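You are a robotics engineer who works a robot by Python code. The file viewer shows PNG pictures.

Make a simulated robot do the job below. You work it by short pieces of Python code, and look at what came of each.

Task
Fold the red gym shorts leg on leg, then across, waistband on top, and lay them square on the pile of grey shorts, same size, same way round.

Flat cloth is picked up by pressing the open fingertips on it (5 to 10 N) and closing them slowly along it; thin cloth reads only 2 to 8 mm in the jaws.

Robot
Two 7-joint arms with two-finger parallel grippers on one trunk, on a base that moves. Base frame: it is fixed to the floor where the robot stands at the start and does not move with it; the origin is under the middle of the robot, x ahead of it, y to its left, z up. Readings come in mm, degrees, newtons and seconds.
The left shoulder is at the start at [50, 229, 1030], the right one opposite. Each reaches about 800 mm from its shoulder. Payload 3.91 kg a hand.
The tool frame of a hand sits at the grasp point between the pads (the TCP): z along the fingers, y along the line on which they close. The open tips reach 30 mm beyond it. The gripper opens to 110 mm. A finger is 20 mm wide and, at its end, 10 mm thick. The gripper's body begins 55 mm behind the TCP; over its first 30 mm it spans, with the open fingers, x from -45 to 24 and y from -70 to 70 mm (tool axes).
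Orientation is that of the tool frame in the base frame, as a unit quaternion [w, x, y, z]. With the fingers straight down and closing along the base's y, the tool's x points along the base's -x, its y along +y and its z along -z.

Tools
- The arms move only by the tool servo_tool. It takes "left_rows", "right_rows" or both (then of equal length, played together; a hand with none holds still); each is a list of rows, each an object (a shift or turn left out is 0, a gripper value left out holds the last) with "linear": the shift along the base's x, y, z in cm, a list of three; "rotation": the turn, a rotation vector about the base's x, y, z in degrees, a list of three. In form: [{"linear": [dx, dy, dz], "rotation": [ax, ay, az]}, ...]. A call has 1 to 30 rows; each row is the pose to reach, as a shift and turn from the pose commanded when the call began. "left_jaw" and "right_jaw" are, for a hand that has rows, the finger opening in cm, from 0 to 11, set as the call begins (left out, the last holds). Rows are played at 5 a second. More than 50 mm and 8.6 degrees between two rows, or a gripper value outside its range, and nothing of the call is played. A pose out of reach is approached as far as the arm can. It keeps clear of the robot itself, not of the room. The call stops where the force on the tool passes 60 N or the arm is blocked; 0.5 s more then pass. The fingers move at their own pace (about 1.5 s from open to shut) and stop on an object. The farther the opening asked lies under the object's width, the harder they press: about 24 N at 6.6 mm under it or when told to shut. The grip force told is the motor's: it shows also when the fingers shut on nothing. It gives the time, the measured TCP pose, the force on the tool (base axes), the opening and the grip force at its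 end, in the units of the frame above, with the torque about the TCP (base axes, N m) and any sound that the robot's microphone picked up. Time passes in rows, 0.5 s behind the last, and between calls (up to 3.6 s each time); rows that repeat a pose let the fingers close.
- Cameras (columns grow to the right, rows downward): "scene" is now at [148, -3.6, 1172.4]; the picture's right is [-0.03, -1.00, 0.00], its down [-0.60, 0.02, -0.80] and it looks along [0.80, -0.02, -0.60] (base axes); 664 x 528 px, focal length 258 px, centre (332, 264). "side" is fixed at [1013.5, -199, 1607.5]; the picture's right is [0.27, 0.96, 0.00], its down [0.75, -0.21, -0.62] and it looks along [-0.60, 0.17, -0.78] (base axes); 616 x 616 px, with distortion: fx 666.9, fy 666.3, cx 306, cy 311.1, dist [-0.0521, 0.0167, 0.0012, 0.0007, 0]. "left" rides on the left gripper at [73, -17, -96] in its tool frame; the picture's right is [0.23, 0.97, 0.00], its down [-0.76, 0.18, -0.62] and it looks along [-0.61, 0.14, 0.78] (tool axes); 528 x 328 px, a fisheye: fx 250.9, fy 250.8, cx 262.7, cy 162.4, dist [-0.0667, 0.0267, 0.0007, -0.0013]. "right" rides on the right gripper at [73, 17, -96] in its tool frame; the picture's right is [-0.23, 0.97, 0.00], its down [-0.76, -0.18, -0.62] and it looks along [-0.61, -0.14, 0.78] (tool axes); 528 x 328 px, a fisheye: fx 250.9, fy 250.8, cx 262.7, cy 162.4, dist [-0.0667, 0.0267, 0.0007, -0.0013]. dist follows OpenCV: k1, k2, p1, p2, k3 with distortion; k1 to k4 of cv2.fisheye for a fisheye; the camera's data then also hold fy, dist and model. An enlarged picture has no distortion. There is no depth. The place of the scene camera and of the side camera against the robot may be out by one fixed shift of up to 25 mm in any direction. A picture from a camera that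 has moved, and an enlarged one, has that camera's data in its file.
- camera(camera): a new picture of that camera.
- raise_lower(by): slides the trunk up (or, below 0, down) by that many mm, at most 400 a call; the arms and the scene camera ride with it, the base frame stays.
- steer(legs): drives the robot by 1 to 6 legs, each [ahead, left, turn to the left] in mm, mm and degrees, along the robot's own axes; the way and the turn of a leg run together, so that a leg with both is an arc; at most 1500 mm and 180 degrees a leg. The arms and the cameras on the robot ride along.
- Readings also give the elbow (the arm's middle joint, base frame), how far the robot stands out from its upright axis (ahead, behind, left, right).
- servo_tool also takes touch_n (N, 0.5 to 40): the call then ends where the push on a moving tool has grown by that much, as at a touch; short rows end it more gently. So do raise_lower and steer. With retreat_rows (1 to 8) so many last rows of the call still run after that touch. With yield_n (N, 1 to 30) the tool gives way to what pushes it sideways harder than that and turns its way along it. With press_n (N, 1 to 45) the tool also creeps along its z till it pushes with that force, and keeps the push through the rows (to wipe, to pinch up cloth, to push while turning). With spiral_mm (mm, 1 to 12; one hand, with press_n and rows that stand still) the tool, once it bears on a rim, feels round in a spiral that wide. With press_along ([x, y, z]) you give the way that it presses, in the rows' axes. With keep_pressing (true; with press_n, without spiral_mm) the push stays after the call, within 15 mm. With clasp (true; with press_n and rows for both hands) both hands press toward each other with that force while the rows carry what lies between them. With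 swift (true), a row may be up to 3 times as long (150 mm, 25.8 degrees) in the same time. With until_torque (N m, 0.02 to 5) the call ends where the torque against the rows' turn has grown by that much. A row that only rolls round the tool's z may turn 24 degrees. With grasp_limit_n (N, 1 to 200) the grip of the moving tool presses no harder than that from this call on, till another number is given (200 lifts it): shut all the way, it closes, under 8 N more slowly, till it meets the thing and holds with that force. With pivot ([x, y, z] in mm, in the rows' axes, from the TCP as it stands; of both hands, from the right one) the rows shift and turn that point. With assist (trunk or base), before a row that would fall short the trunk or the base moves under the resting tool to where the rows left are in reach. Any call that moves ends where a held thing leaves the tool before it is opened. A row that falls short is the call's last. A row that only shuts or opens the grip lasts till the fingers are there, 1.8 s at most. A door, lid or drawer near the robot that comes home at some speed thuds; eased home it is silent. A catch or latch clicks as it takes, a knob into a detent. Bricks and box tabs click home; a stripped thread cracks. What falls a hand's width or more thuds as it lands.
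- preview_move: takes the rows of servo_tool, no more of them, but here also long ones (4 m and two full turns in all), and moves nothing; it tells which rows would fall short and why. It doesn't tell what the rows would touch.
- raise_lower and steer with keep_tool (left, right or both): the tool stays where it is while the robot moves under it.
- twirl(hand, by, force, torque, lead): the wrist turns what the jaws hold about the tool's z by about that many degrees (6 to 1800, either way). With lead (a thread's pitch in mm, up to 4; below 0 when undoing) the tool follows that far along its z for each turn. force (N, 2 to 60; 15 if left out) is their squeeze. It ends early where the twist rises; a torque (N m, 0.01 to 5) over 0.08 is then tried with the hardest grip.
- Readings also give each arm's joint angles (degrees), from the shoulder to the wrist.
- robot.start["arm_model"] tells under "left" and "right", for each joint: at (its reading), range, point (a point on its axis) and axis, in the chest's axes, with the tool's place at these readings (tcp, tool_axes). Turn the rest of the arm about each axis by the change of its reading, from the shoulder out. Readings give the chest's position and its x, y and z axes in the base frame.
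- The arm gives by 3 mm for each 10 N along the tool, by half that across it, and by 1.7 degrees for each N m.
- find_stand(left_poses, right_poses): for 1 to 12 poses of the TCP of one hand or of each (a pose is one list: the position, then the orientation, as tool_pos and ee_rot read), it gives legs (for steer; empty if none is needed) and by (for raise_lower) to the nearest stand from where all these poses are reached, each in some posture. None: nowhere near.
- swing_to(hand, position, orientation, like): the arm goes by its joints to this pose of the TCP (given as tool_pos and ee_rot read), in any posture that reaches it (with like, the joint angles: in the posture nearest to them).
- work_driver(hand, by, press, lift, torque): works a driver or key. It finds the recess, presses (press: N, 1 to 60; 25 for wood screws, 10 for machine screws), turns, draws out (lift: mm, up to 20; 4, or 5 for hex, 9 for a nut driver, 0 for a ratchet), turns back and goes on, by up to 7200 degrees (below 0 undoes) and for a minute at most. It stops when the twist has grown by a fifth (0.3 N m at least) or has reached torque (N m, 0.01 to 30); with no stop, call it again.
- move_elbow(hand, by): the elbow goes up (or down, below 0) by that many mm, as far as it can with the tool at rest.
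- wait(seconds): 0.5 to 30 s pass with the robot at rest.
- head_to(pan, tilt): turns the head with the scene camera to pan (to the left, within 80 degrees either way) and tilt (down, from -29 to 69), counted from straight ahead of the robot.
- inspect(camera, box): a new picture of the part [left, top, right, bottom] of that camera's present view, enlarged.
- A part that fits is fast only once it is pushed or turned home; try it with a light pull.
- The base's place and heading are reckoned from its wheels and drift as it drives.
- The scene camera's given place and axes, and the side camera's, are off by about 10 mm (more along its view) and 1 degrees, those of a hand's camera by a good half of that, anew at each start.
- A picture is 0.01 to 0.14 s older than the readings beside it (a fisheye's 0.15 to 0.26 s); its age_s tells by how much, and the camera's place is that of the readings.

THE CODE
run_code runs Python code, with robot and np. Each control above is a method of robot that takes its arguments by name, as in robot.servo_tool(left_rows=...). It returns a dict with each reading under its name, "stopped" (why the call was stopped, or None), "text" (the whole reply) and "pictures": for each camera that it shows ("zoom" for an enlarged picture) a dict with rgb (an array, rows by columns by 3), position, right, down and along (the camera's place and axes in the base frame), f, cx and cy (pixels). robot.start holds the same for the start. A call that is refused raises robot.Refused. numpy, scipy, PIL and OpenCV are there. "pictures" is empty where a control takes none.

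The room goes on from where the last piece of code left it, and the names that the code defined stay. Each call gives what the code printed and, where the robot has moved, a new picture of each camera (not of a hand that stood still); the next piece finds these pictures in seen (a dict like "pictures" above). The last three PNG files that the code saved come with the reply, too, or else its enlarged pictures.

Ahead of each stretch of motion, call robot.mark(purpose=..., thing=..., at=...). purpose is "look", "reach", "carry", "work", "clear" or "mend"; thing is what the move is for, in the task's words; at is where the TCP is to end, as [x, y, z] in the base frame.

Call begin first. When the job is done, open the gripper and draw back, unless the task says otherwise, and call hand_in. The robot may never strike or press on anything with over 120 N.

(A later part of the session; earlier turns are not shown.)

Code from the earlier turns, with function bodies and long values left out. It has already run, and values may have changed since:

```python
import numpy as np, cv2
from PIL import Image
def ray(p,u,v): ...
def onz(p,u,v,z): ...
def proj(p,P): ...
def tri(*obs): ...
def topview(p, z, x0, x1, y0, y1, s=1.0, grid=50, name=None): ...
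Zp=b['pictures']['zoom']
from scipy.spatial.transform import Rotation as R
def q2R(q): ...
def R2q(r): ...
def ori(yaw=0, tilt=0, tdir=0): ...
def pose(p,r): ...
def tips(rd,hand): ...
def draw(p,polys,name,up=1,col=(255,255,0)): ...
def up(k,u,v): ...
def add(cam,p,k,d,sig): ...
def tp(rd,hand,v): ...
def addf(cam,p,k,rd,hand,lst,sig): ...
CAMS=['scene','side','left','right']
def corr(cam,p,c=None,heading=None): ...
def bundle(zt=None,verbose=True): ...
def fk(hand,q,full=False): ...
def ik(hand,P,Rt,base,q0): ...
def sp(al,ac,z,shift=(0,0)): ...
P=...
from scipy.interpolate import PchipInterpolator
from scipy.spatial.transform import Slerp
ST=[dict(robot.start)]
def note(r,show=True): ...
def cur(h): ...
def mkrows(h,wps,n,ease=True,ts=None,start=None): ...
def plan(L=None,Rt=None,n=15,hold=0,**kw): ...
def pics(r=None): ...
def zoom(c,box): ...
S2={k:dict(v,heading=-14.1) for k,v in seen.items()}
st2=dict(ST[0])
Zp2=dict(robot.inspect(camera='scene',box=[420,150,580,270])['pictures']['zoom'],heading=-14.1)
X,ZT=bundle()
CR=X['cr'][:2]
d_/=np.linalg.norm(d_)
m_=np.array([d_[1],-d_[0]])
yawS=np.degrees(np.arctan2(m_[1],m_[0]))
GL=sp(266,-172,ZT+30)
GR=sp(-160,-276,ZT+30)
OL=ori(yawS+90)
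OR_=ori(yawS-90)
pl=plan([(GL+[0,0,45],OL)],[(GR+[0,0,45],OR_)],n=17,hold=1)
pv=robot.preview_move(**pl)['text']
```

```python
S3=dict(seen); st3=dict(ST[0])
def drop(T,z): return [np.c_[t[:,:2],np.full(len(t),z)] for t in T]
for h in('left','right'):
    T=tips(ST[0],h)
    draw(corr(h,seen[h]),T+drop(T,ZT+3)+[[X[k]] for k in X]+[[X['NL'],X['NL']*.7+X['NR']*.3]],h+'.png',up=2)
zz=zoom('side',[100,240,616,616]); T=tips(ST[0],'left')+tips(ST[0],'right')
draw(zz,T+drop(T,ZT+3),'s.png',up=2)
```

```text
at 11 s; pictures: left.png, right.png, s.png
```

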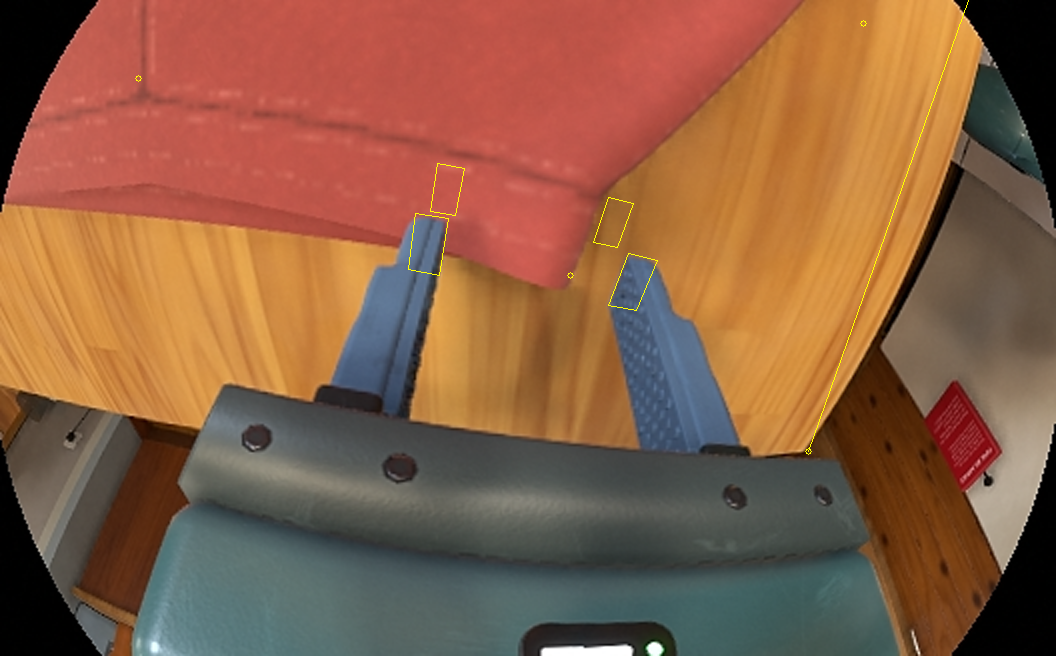

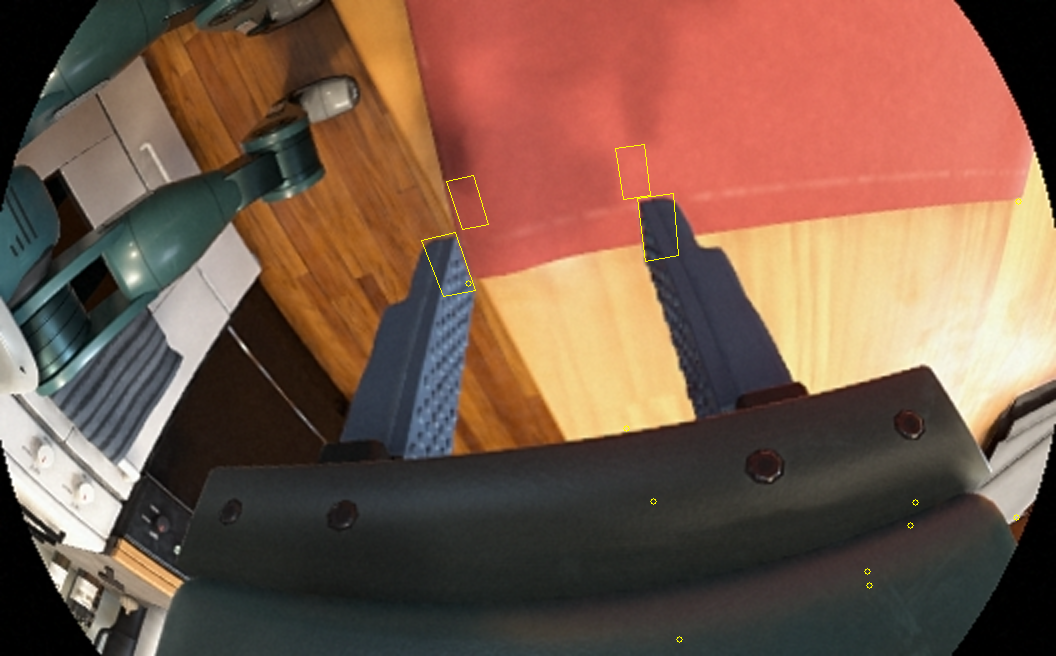

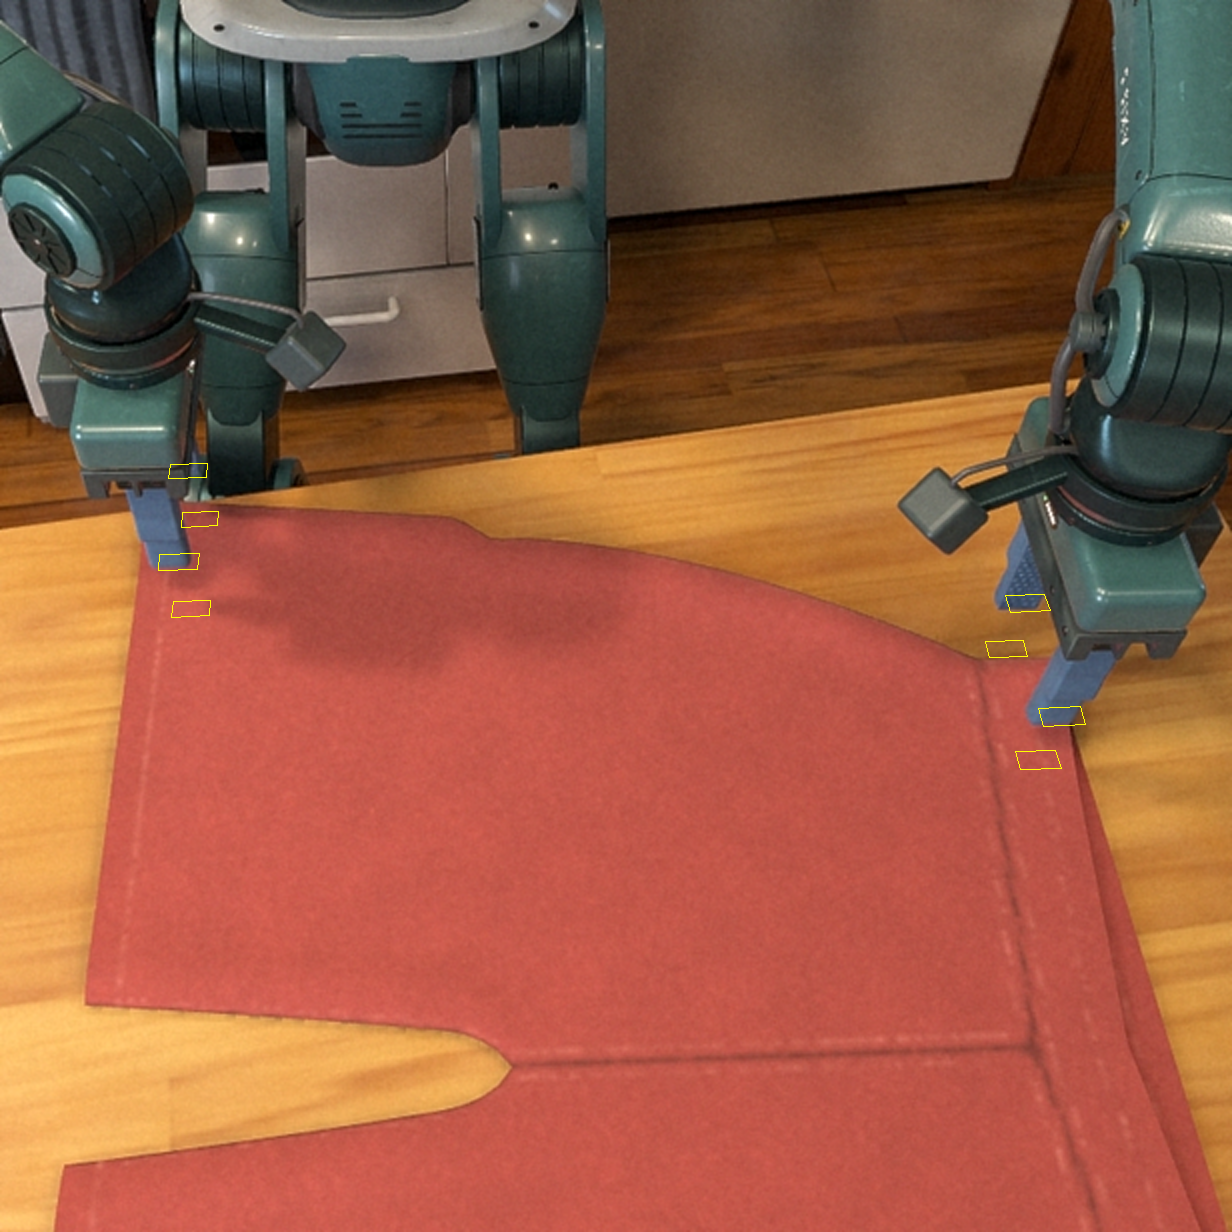

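```python
GL=sp(269,-172,ZT+30); GR=sp(-159,-273,ZT+30)
robot.mark(purpose='reach',thing='red gym shorts, near leg corners',at=GL.tolist())
note(robot.servo_tool(**plan([(GL+[0,0,9],OL)],[(GR+[0,0,9],OR_)],n=6),touch_n=5))
still=lambda n:[dict(linear=[0,0,0]) for _ in range(n)]
note(robot.servo_tool(left_rows=still(6),right_rows=still(6),press_n=7))
```

```text
t 12.7 stopped None base [6.2, -1.8, -14.1] chest [7.9, -0.7, 1179.5] out [670.0, 300.0, 440.0, 370.0]
  left [685.8, 182.1, 935.7] [0.002, -0.618, 0.786, 0.0] F [0.4, 0.0, 0.1] gap 54.6 0.0 q [97.5, 30.5, -124.8, 46.1, -63.1, 73.1, -80.0]
  right [486.4, -210.2, 936.1] [0.001, 0.787, 0.617, 0.002] F [0.0, 0.3, 0.4] gap 49.8 0.1 q [107.2, 15.5, -126.9, 81.4, -66.3, 62.3, -35.7]
t 14.2 stopped None base [6.2, -1.8, -14.1] chest [6.5, -0.5, 1179.8] out [670.0, 300.0, 440.0, 370.0]
  left [685.7, 182.6, 928.1] [0.004, -0.618, 0.786, -0.002] F [-1.4, 1.2, 6.8] gap 54.4 0.1 q [96.5, 30.5, -124.7, 46.0, -63.4, 71.9, -79.9]
  right [486.1, -210.3, 934.9] [0.002, 0.787, 0.617, 0.003] F [-0.4, -0.3, 6.5] gap 49.8 0.1 q [106.9, 15.4, -126.9, 81.3, -66.6, 62.0, -35.6]
at 14 s; pictures: scene, right, left, side
```

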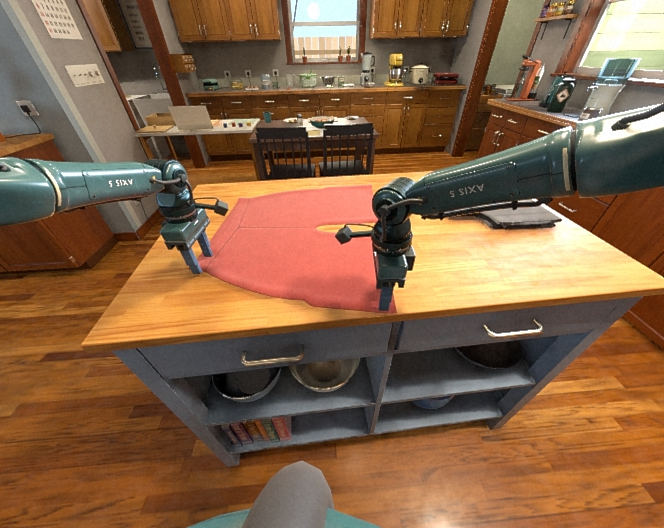

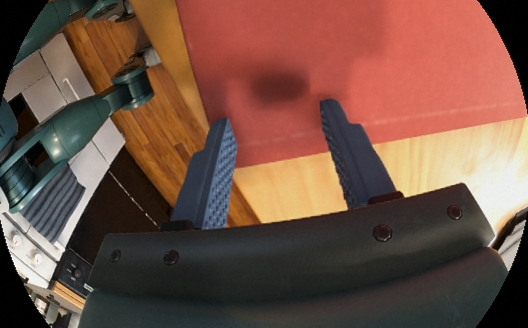

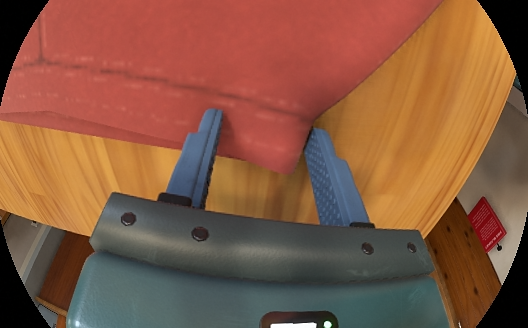

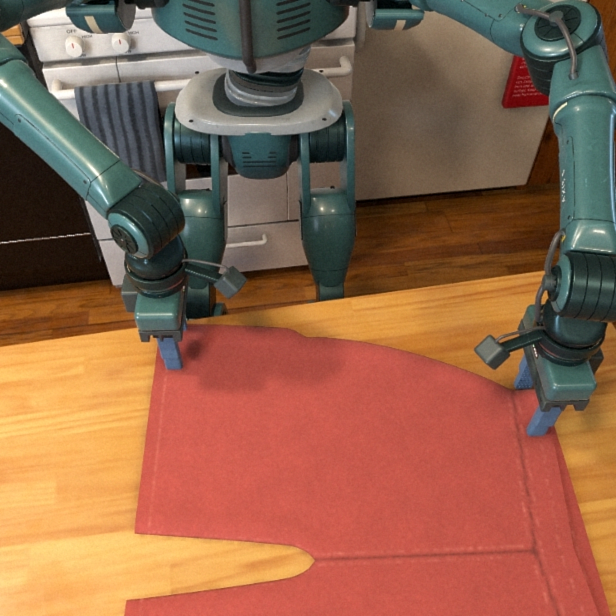

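```python
robot.mark(purpose='work',thing='pinch the red shorts at waist and hem corners',at=GL.tolist())
note(robot.servo_tool(left_rows=still(10),right_rows=still(10),press_n=6,left_jaw=0,right_jaw=0,grasp_limit_n=7.5))
```

```text
t 20.0 stopped None base [6.2, -1.9, -14.1] chest [6.9, -0.8, 1179.8] out [670.0, 300.0, 440.0, 370.0]
  left [686.3, 181.0, 928.4] [-0.001, -0.617, 0.787, -0.004] F [0.7, -2.5, 5.9] gap 12.0 6.5 q [96.2, 30.3, -124.1, 45.3, -63.1, 72.4, -80.6]
  right [486.4, -209.5, 935.0] [0.003, 0.788, 0.616, 0.003] F [1.5, -0.2, 6.3] gap 12.6 6.7 q [106.9, 15.3, -126.8, 81.3, -66.8, 62.2, -35.3]
at 20 s; pictures: scene, right, left, side
```

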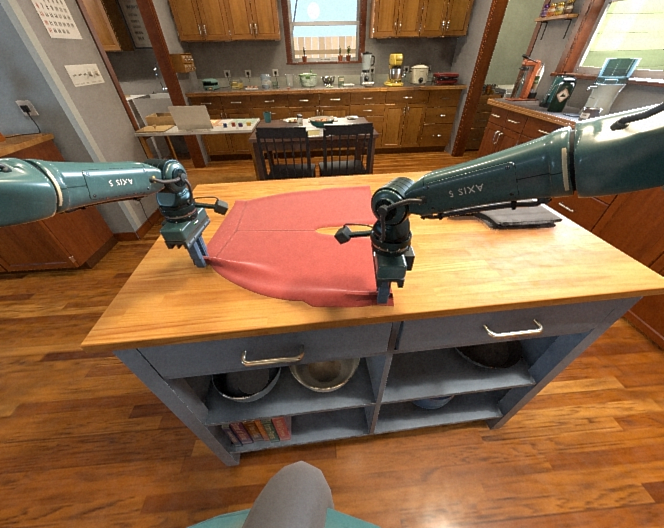

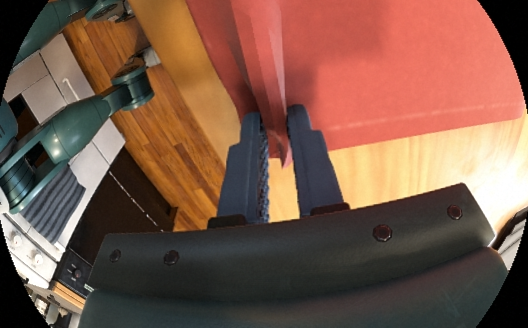

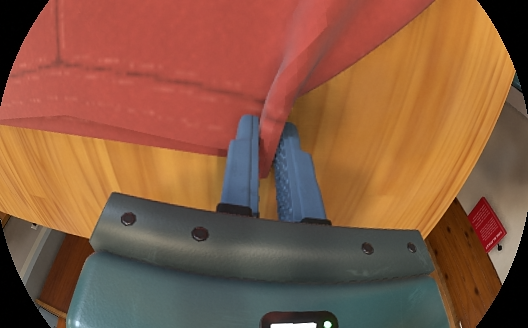

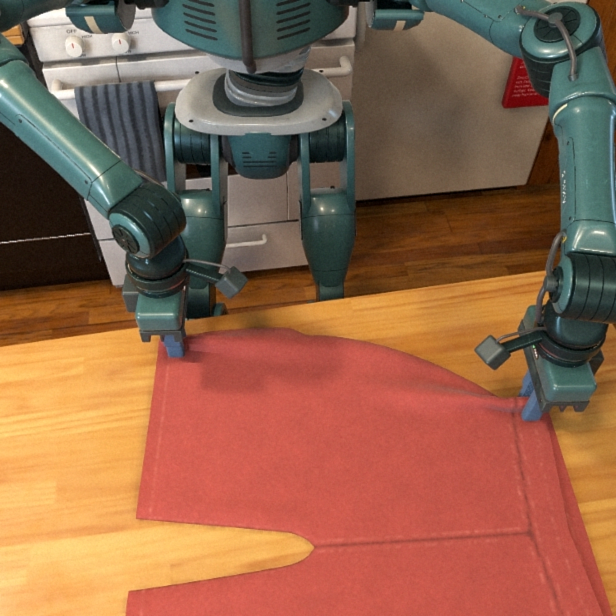

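```python
note(robot.servo_tool(left_rows=still(4),right_rows=still(4),left_jaw=0,right_jaw=0,grasp_limit_n=200))
PL,_=cur('left'); PR,_=cur('right')
m3=np.array([*m_,0]); d3=np.array([*d_,0]); ez=np.array([0,0,1.])
if ST[0]['left_finger_gap']<11 and ST[0]['right_finger_gap']<11:
    robot.mark(purpose='work',thing='draw the red shorts closer by the near leg',at=(PL-245*m3+70*ez).tolist())
    note(robot.servo_tool(**plan([(PL+25*ez-3*m3,OL),(PL+50*ez-50*m3,OL)],[(PR+25*ez-3*m3,OR_),(PR+50*ez-50*m3,OR_)],n=8)))
```

```text
t 20.9 stopped None base [6.2, -1.9, -14.1] chest [7.2, -1.0, 1179.6] out [670.0, 300.0, 440.0, 370.0]
  left [686.5, 180.9, 928.4] [0.002, -0.616, 0.787, -0.008] F [0.9, -2.4, 6.3] gap 9.9 24.2 q [96.4, 30.7, -124.1, 46.0, -63.3, 71.8, -80.4]
  right [486.3, -209.5, 935.1] [0.001, 0.787, 0.616, 0.005] F [1.7, 0.1, 4.8] gap 10.3 21.4 q [106.9, 15.5, -126.7, 81.5, -66.8, 62.0, -35.3]
t 22.9 stopped None base [6.2, -1.8, -14.1] chest [7.8, -0.6, 1179.1] out [620.0, 300.0, 490.0, 390.0]
  left [636.7, 194.2, 974.9] [-0.002, -0.62, 0.785, 0.006] F [-0.4, -1.5, 0.1] gap 9.9 22.4 q [106.4, 41.9, -123.2, 68.3, -69.9, 75.5, -69.2]
  right [437.8, -197.8, 981.3] [0.0, 0.788, 0.616, -0.002] F [0.9, 1.3, -0.3] gap 6.5 13.1 q [115.3, 20.1, -125.2, 95.6, -66.4, 64.2, -27.6]
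at 23 s; pictures: scene, right, left, side
```

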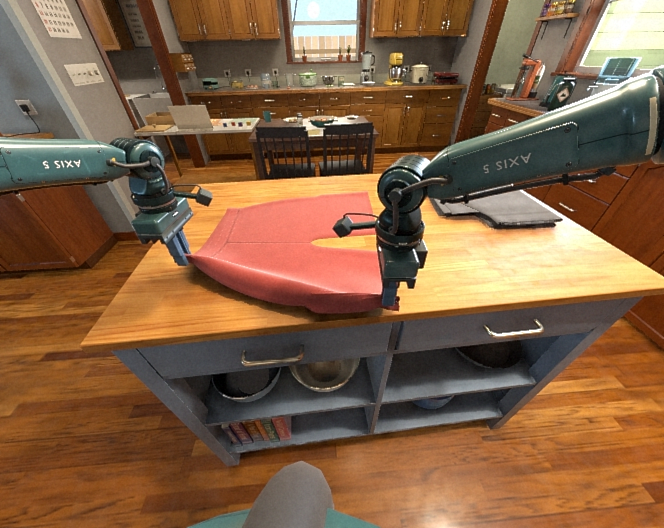

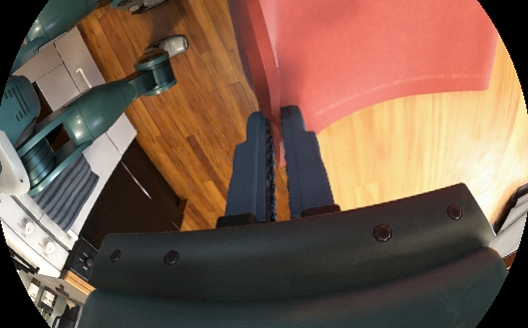

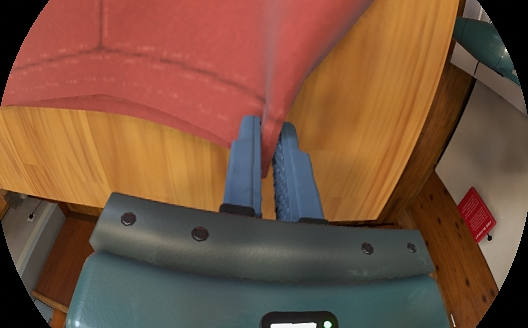

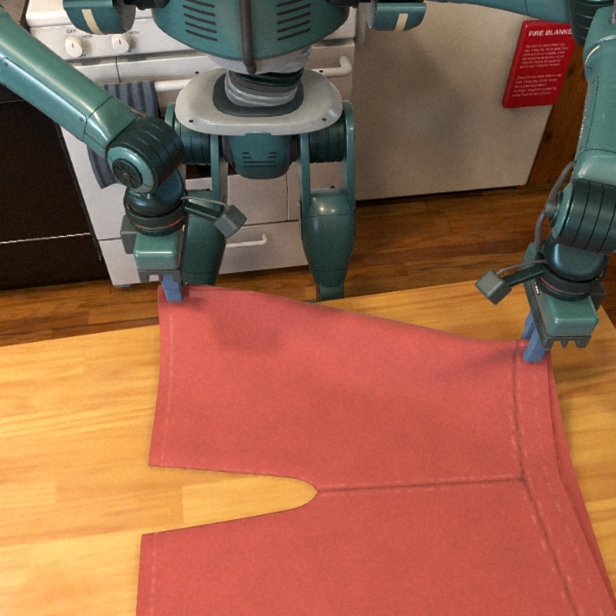

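```python
z1=zoom('right',[190,40,370,200]); z2=zoom('scene',[330,260,430,330]); 
Image.fromarray(np.hstack([z1['rgb'],z2['rgb'][100:428,:]])).save('a.png')
P=pics()
topview(P['side'],ZT+6,300,1100,-450,400,name='t1.png');topview(zoom('scene',[170,160,420,330]),ZT+6,300,1100,-450,400,name='t2.png')
print(onz(P['side'],318,491,ZT+6),onz(P['side'],523,479,ZT+6))
```

```text
Traceback (most recent call last):
  File "code18", line 3, in <module>
    Image.fromarray(np.hstack([z1['rgb'],z2['rgb'][100:428,:]])).save('a.png')
                    ~~~~~~~~~^^^^^^^^^^^^^^^^^^^^^^^^^^^^^^^^^^
ValueError: all the input array dimensions except for the concatenation axis must match exactly, but along dimension 0, the array at index 0 has size 528 and the array at index 1 has size 328
at 23 s; pictures: 072_zoom.png, 073_zoom.png
```

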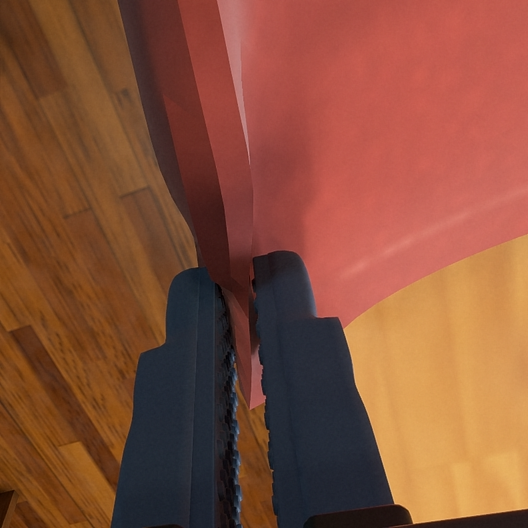

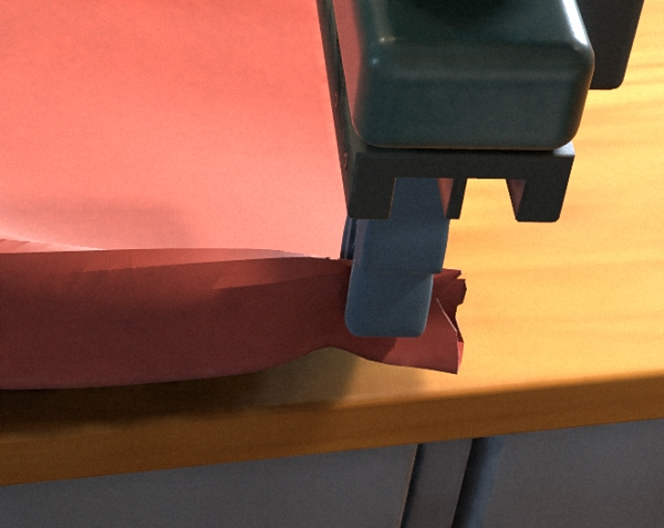

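```python
P=pics()
topview(P['side'],ZT+6,300,1100,-450,400,name='t1.png');topview(zoom('scene',[170,160,420,330]),ZT+6,300,1100,-450,400,name='t2.png')
nT=np.array([X['FL'][0]-X['NL'][0],X['FL'][1]-X['NL'][1]]); nT/=np.linalg.norm(nT)
U=lambda p:(np.array(p)[:2]-X['NL'][:2])@nT
for nm,uv in dict(cr=(318,491),sw=(523,479),hin=(149,465),hif=(141,535)).items():
    p_=onz(P['side'],*uv,ZT+6); print(nm,p_.round(),U(p_).round(),((p_-X[nm])@m3).round(),((p_-X[nm])@d3).round())
```

```text
cr [717. -96. 903.] 262.0 -75.0 6.0
sw [766. 125. 903.] 292.0 -79.0 6.0
hin [ 636. -270.  903.] 196.0 -77.0 7.0
hif [ 714. -288.  903.] 275.0 -67.0 6.0
at 23 s; pictures: t1.png, t2.png
```

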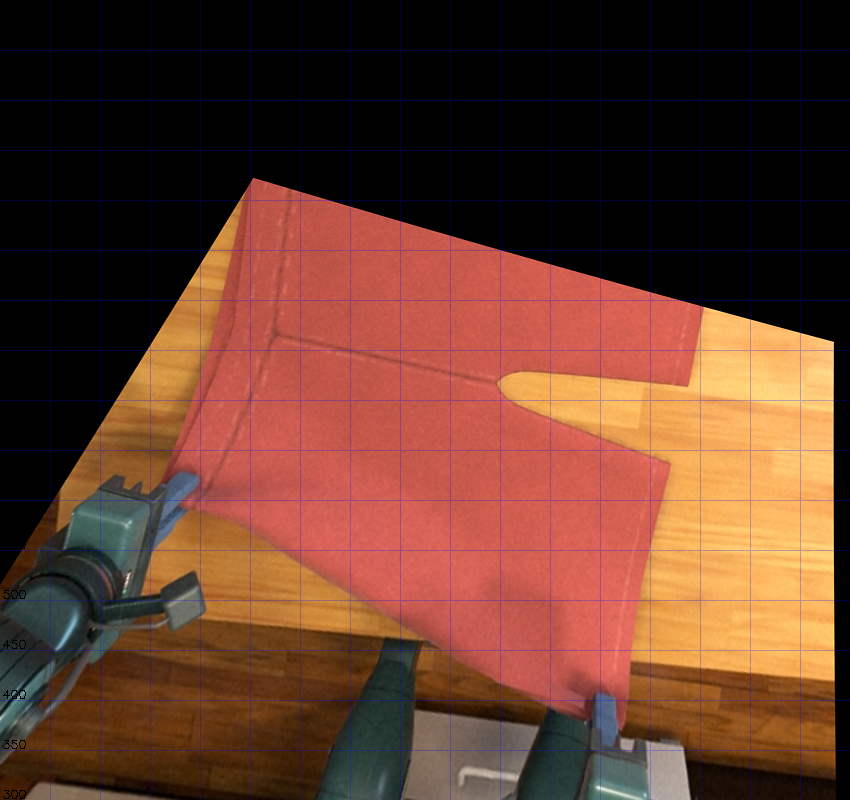

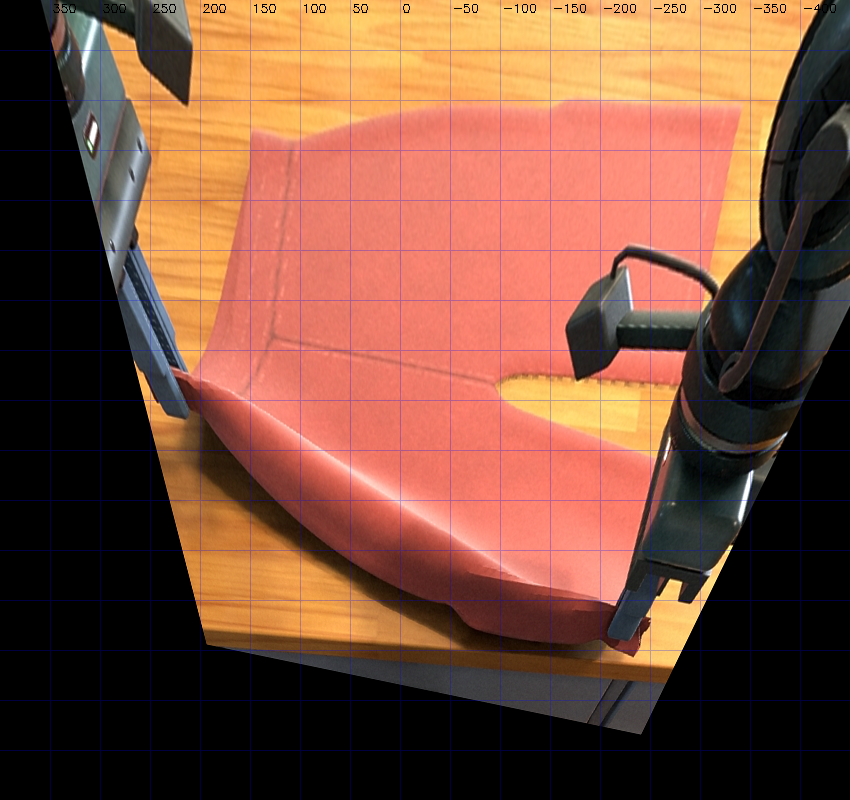

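```python
ZL,ZR=928.4,935.0
PL,_=cur('left'); PR,_=cur('right')
C1=np.array([717,-96,0.])-170*m3
alL=(PL-C1)@d3-2; alR=(PR-C1)@d3+2; print(alL,alR,C1)
def arc(C,al,r,th,z0): 
    return C+al*d3-r*np.cos(np.radians(th))*m3+(z0+r*np.sin(np.radians(th)))*ez
L=[(PL-85*m3+3*ez,OL),(PL-168*m3+8*ez,OL)]+[(arc(C1,alL,149,t,ZL),OL) for t in (45,68,90)]
Rr=[(PR-85*m3+8*ez,OR_),(PR-166*m3+22*ez,OR_)]+[(arc(C1,alR,247,t,ZR),OR_) for t in (42,67,90)]
pl=plan(L,Rr,n=29,hold=1,ts=[0,.19,.42,.63,.81,1])
pv=robot.preview_move(**pl)['text']; print(pv)
if 'every row' in pv:
    robot.mark(purpose='work',thing='draw the red shorts closer and raise the near leg',at=L[-1][0].tolist())
    note(robot.servo_tool(**pl))
```

```text
260.91144851912986 -163.05249156182114 [551.840492   -55.72175626   0.        ]
every row is in reach
t 29.6 stopped None base [6.2, -1.8, -14.1] chest [7.6, -0.7, 1179.1] out [600.0, 300.0, 510.0, 350.0]
  left [614.4, 197.2, 1077.5] [-0.001, -0.618, 0.786, 0.002] F [-0.2, -0.8, -0.3] gap 9.9 23.0 q [115.5, 46.5, -115.7, 74.1, -71.6, 88.8, -66.2]
  right [512.5, -213.6, 1182.3] [0.001, 0.785, 0.62, 0.001] F [-0.2, 0.6, -0.8] gap 4.2 24.0 q [123.7, 11.8, -114.3, 60.5, -53.9, 93.3, -48.1]
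at 30 s; pictures: scene, right, left, side
```

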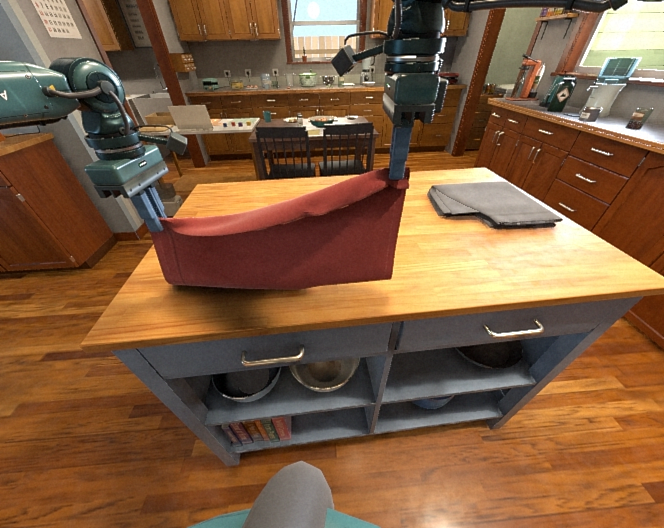

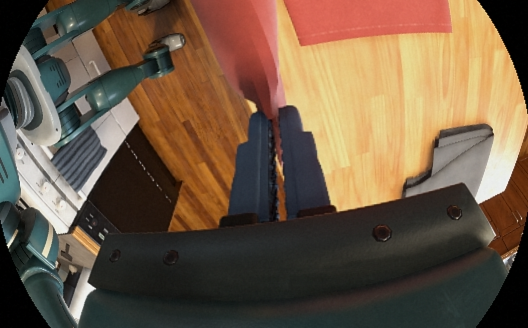

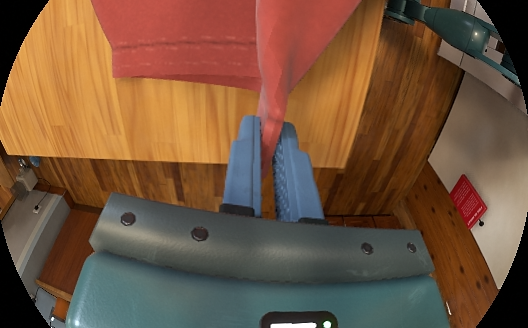

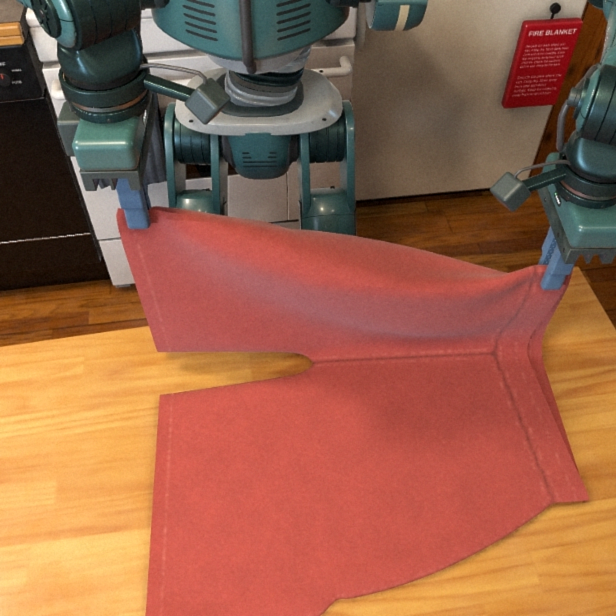

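```python
S4={k:dict(v,heading=-14.1) for k,v in seen.items()}; st4=dict(ST[0])
Zp4=dict(robot.inspect(camera='scene',box=[420,150,580,270])['pictures']['zoom'],heading=-14.1)
draw(Zp4,[],'a.png',up=2)
P=pics()
ims=[topview(P[c],ZT+6,400,950,-400,350,s=0.9) for c in('side','left','right')]
Image.fromarray(np.hstack(ims)).save('t1.png')
z2=zoom('scene',[340,130,440,230]); Image.fromarray(z2['rgb']).save('b.png')
for nm,c,uv in [('cr','side',(314,364)),('sw','side',(497,353)),('hif','side',(160,395)),('wf','side',(590,501)),('wf','left',(113,78)),('hif','right',(300,46)),('hof','right',(451,32))]:
    p_=onz(P[c],*uv,ZT+8); print(nm,c,p_.round(),U(p_).round(),((p_-C1)@m3).round(),((p_-C1)@d3).round())
```

```text
cr side [557. -54. 905.] 98.0 4.0 3.0
sw side [604. 172. 905.] 126.0 -3.0 234.0
hif side [ 549. -245.  905.] 107.0 42.0 -184.0
wf side [811. 183. 905.] 331.0 195.0 293.0
wf left [807. 191. 905.] 326.0 189.0 300.0
hif right [ 549. -240.  905.] 106.0 41.0 -180.0
hof right [ 825. -295.  905.] 386.0 322.0 -168.0
at 31 s; pictures: a.png, b.png
```

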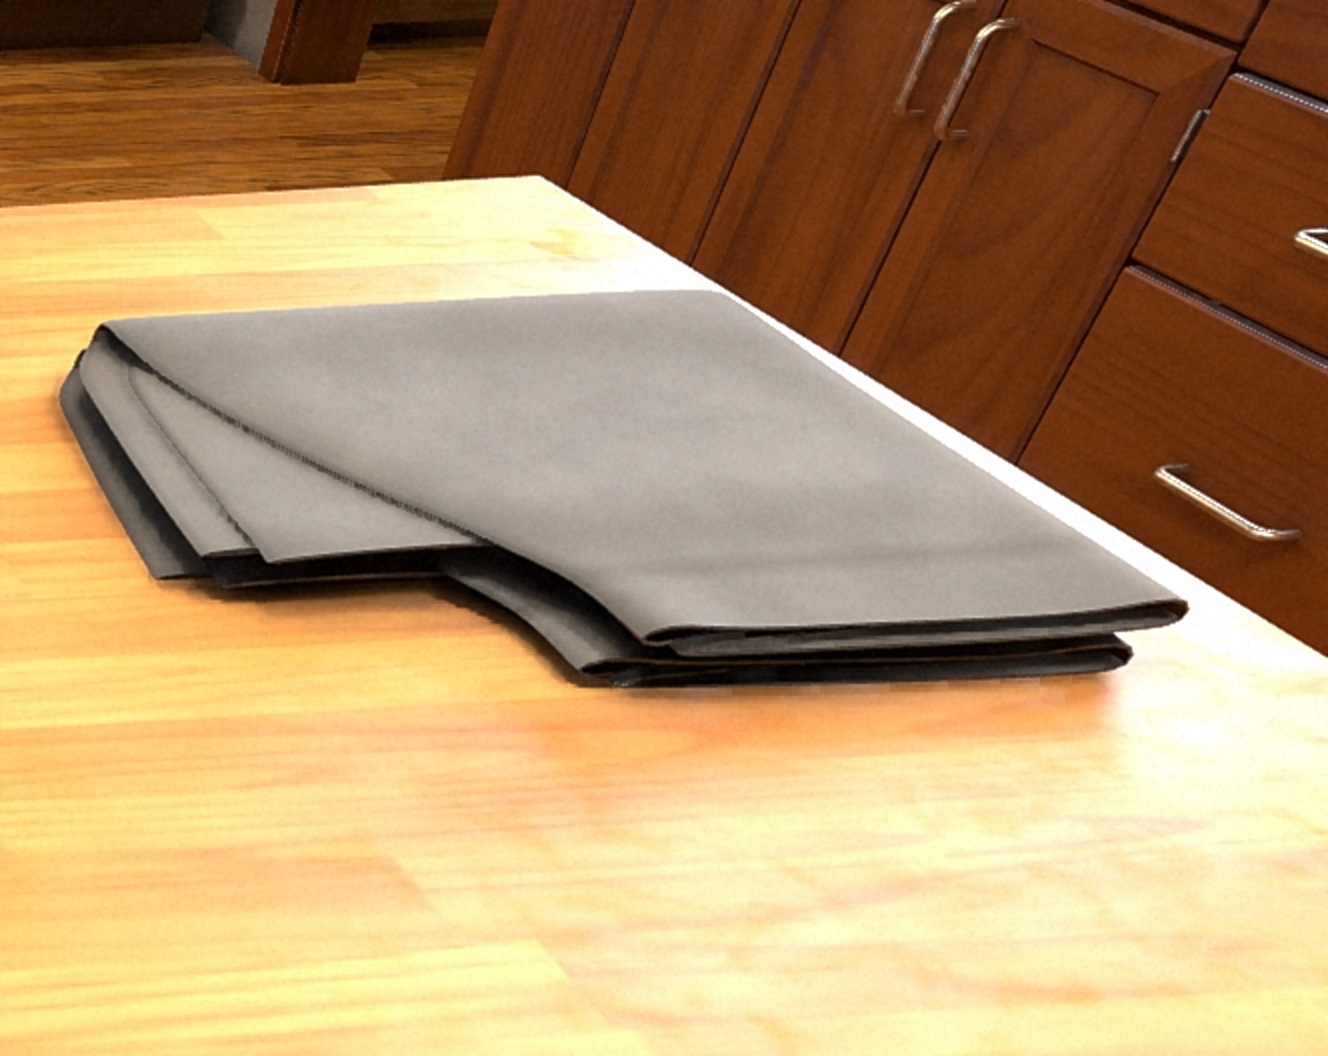

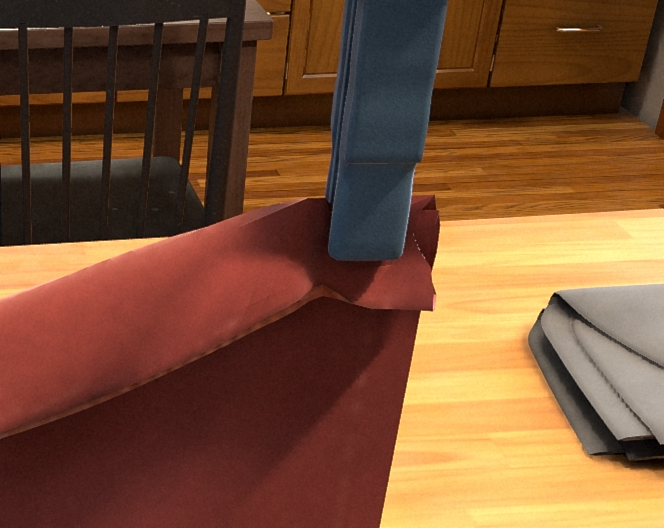

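```python
def leg_to(x,y,h):
    bx,by,bh=ST[0]['robot x, y, heading']; dh=h-bh
    v=R.from_euler('z',-(bh+dh/2),degrees=True).apply([x-bx,y-by,0])[:2]/np.sinc(np.radians(dh/2)/np.pi)
    return [round(float(v[0]),1),round(float(v[1]),1),round(float(dh),1)]
lg=leg_to(154,-40,8); print(lg)
robot.mark(purpose='work',thing='fold the red shorts leg on leg',at=(C1+278*d3+140*m3+945*ez).tolist())
note(robot.steer(legs=[lg],keep_tool='both'))
```

```text
[150.6, -30.5, 22.1]
t 34.9 stopped None base [158.4, -39.9, 7.6] chest [158.7, -40.6, 1179.7] out [550.0, 300.0, 460.0, 540.0]
  left [617.9, 194.4, 1077.2] [0.001, -0.614, 0.789, 0.0] F [0.1, -0.9, -0.6] gap 9.9 23.5 q [116.9, 35.6, -111.9, 92.9, -68.6, 83.8, -60.1]
  right [515.1, -217.5, 1182.3] [0.002, 0.785, 0.619, -0.002] F [0.0, 0.5, -0.9] gap 4.2 23.5 q [151.3, 53.1, -121.7, 120.1, -51.2, 92.2, -11.2]
at 35 s; pictures: scene, right, left, side
```

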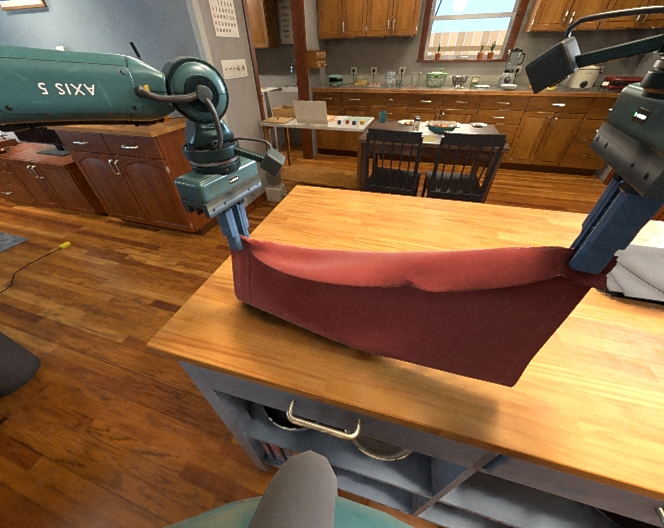

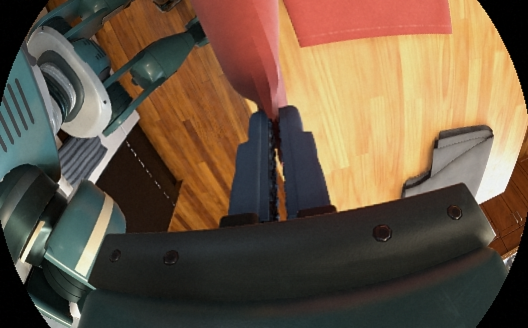

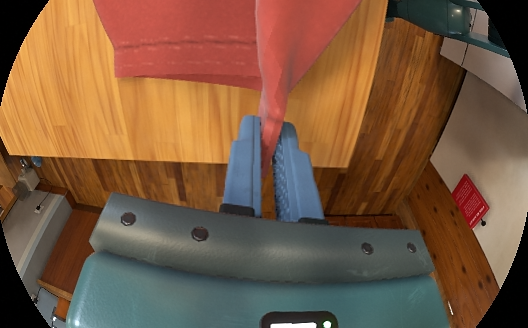

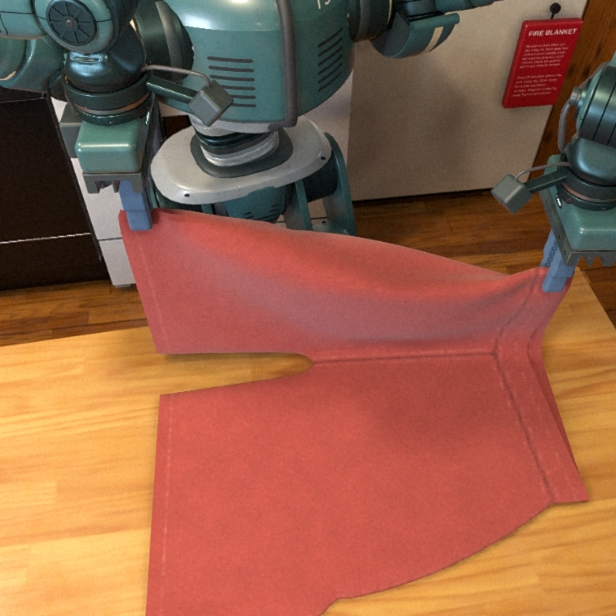

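```python
def tcp_from_tip(tip,Rr): return np.array(tip,float)-Rr.apply([0,0,30])
def arcw(al0,al1,r0,r1,zt,zend,yw,tilt):
    out=[]
    for th in (112,135,157,180):
        f=(th-90)/90; r=r0+(r1-r0)*f
        Rr=ori(yawS+yw+1.5*f,-tilt*f,yawS)
        tip=arc(C1,al0+(al1-al0)*f,r,th,zt+zend*f*f)
        out.append((tcp_from_tip(tip,Rr),Rr))
    return out
L=arcw(alL,277,146,138,ZL-30,20,90,4); Rr=arcw(alR,-147,246,243,ZR-30,20,-90,18)
pl=plan(L,Rr,n=18,hold=1,ts=[0,.25,.5,.75,1])
pv=robot.preview_move(**pl)['text']; print(pv,L[-1][0],Rr[-1][0])
if 'every row' in pv:
    robot.mark(purpose='work',thing='fold the red shorts leg on leg',at=L[-1][0].tolist())
    note(robot.servo_tool(**pl))
```

```text
every row is in reach [753.57410356 180.19880863 948.32692151] [ 762.09914763 -258.30681955  953.53169549]
t 40.1 stopped None base [158.5, -39.9, 7.6] chest [158.6, -40.4, 1178.9] out [690.0, 300.0, 320.0, 430.0]
  left [753.9, 180.6, 948.5] [-0.021, -0.628, 0.777, 0.025] F [0.5, -1.2, 0.2] gap 9.9 23.2 q [92.9, 7.7, -112.2, 37.2, -70.1, 83.2, -82.9]
  right [761.8, -257.4, 953.2] [-0.124, 0.769, 0.62, -0.094] F [0.2, 0.2, 0.6] gap 4.2 23.8 q [96.9, 27.5, -122.2, 43.7, -54.4, 90.3, -60.2]
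at 40 s; pictures: scene, right, left, side
```

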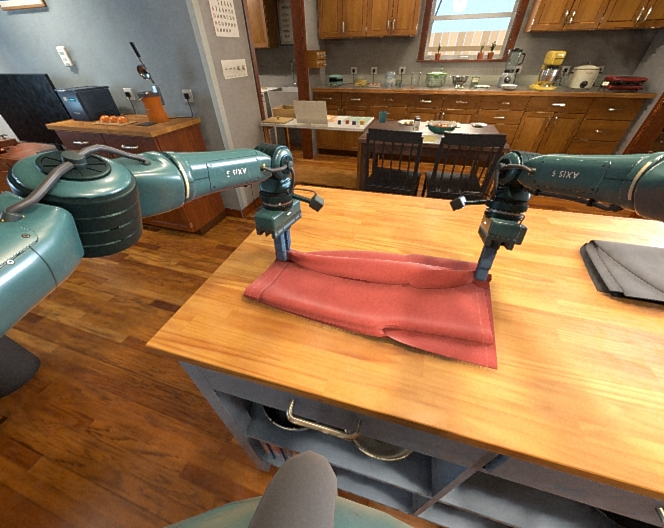

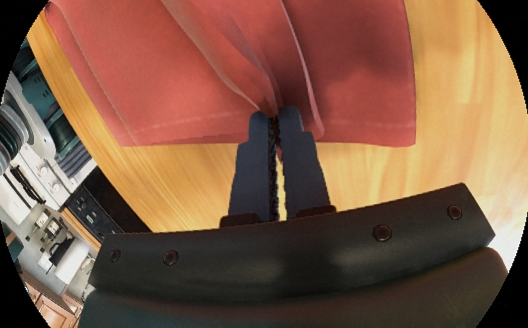

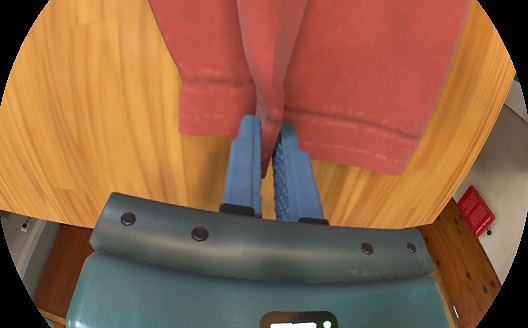

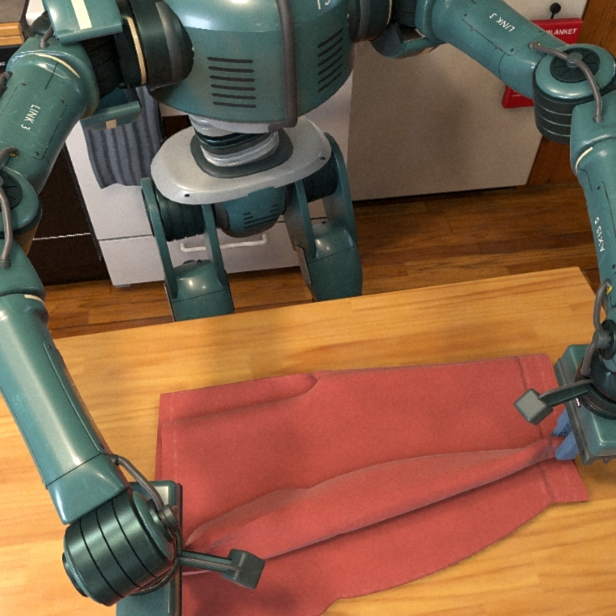

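```python
P=pics()
zs=zoom('side',[130,300,616,616]); zc=zoom('scene',[230,220,520,400])
topview(zs,ZT+10,450,900,-380,300,s=1.6,name='t1.png')
Image.fromarray(zc['rgb']).resize((1328,1056),Image.BICUBIC).save('a.png')
z1=zoom('right',[90,0,440,200]); z2=zoom('left',[130,0,480,200])
print(z1['rgb'].shape,z2['rgb'].shape)
Image.fromarray(np.hstack([z1['rgb'],z2['rgb']])).resize((1584,792),Image.BICUBIC).save('b.png')
```

```text
(528, 528, 3) (528, 528, 3)
at 40 s; pictures: t1.png, a.png, b.png
```

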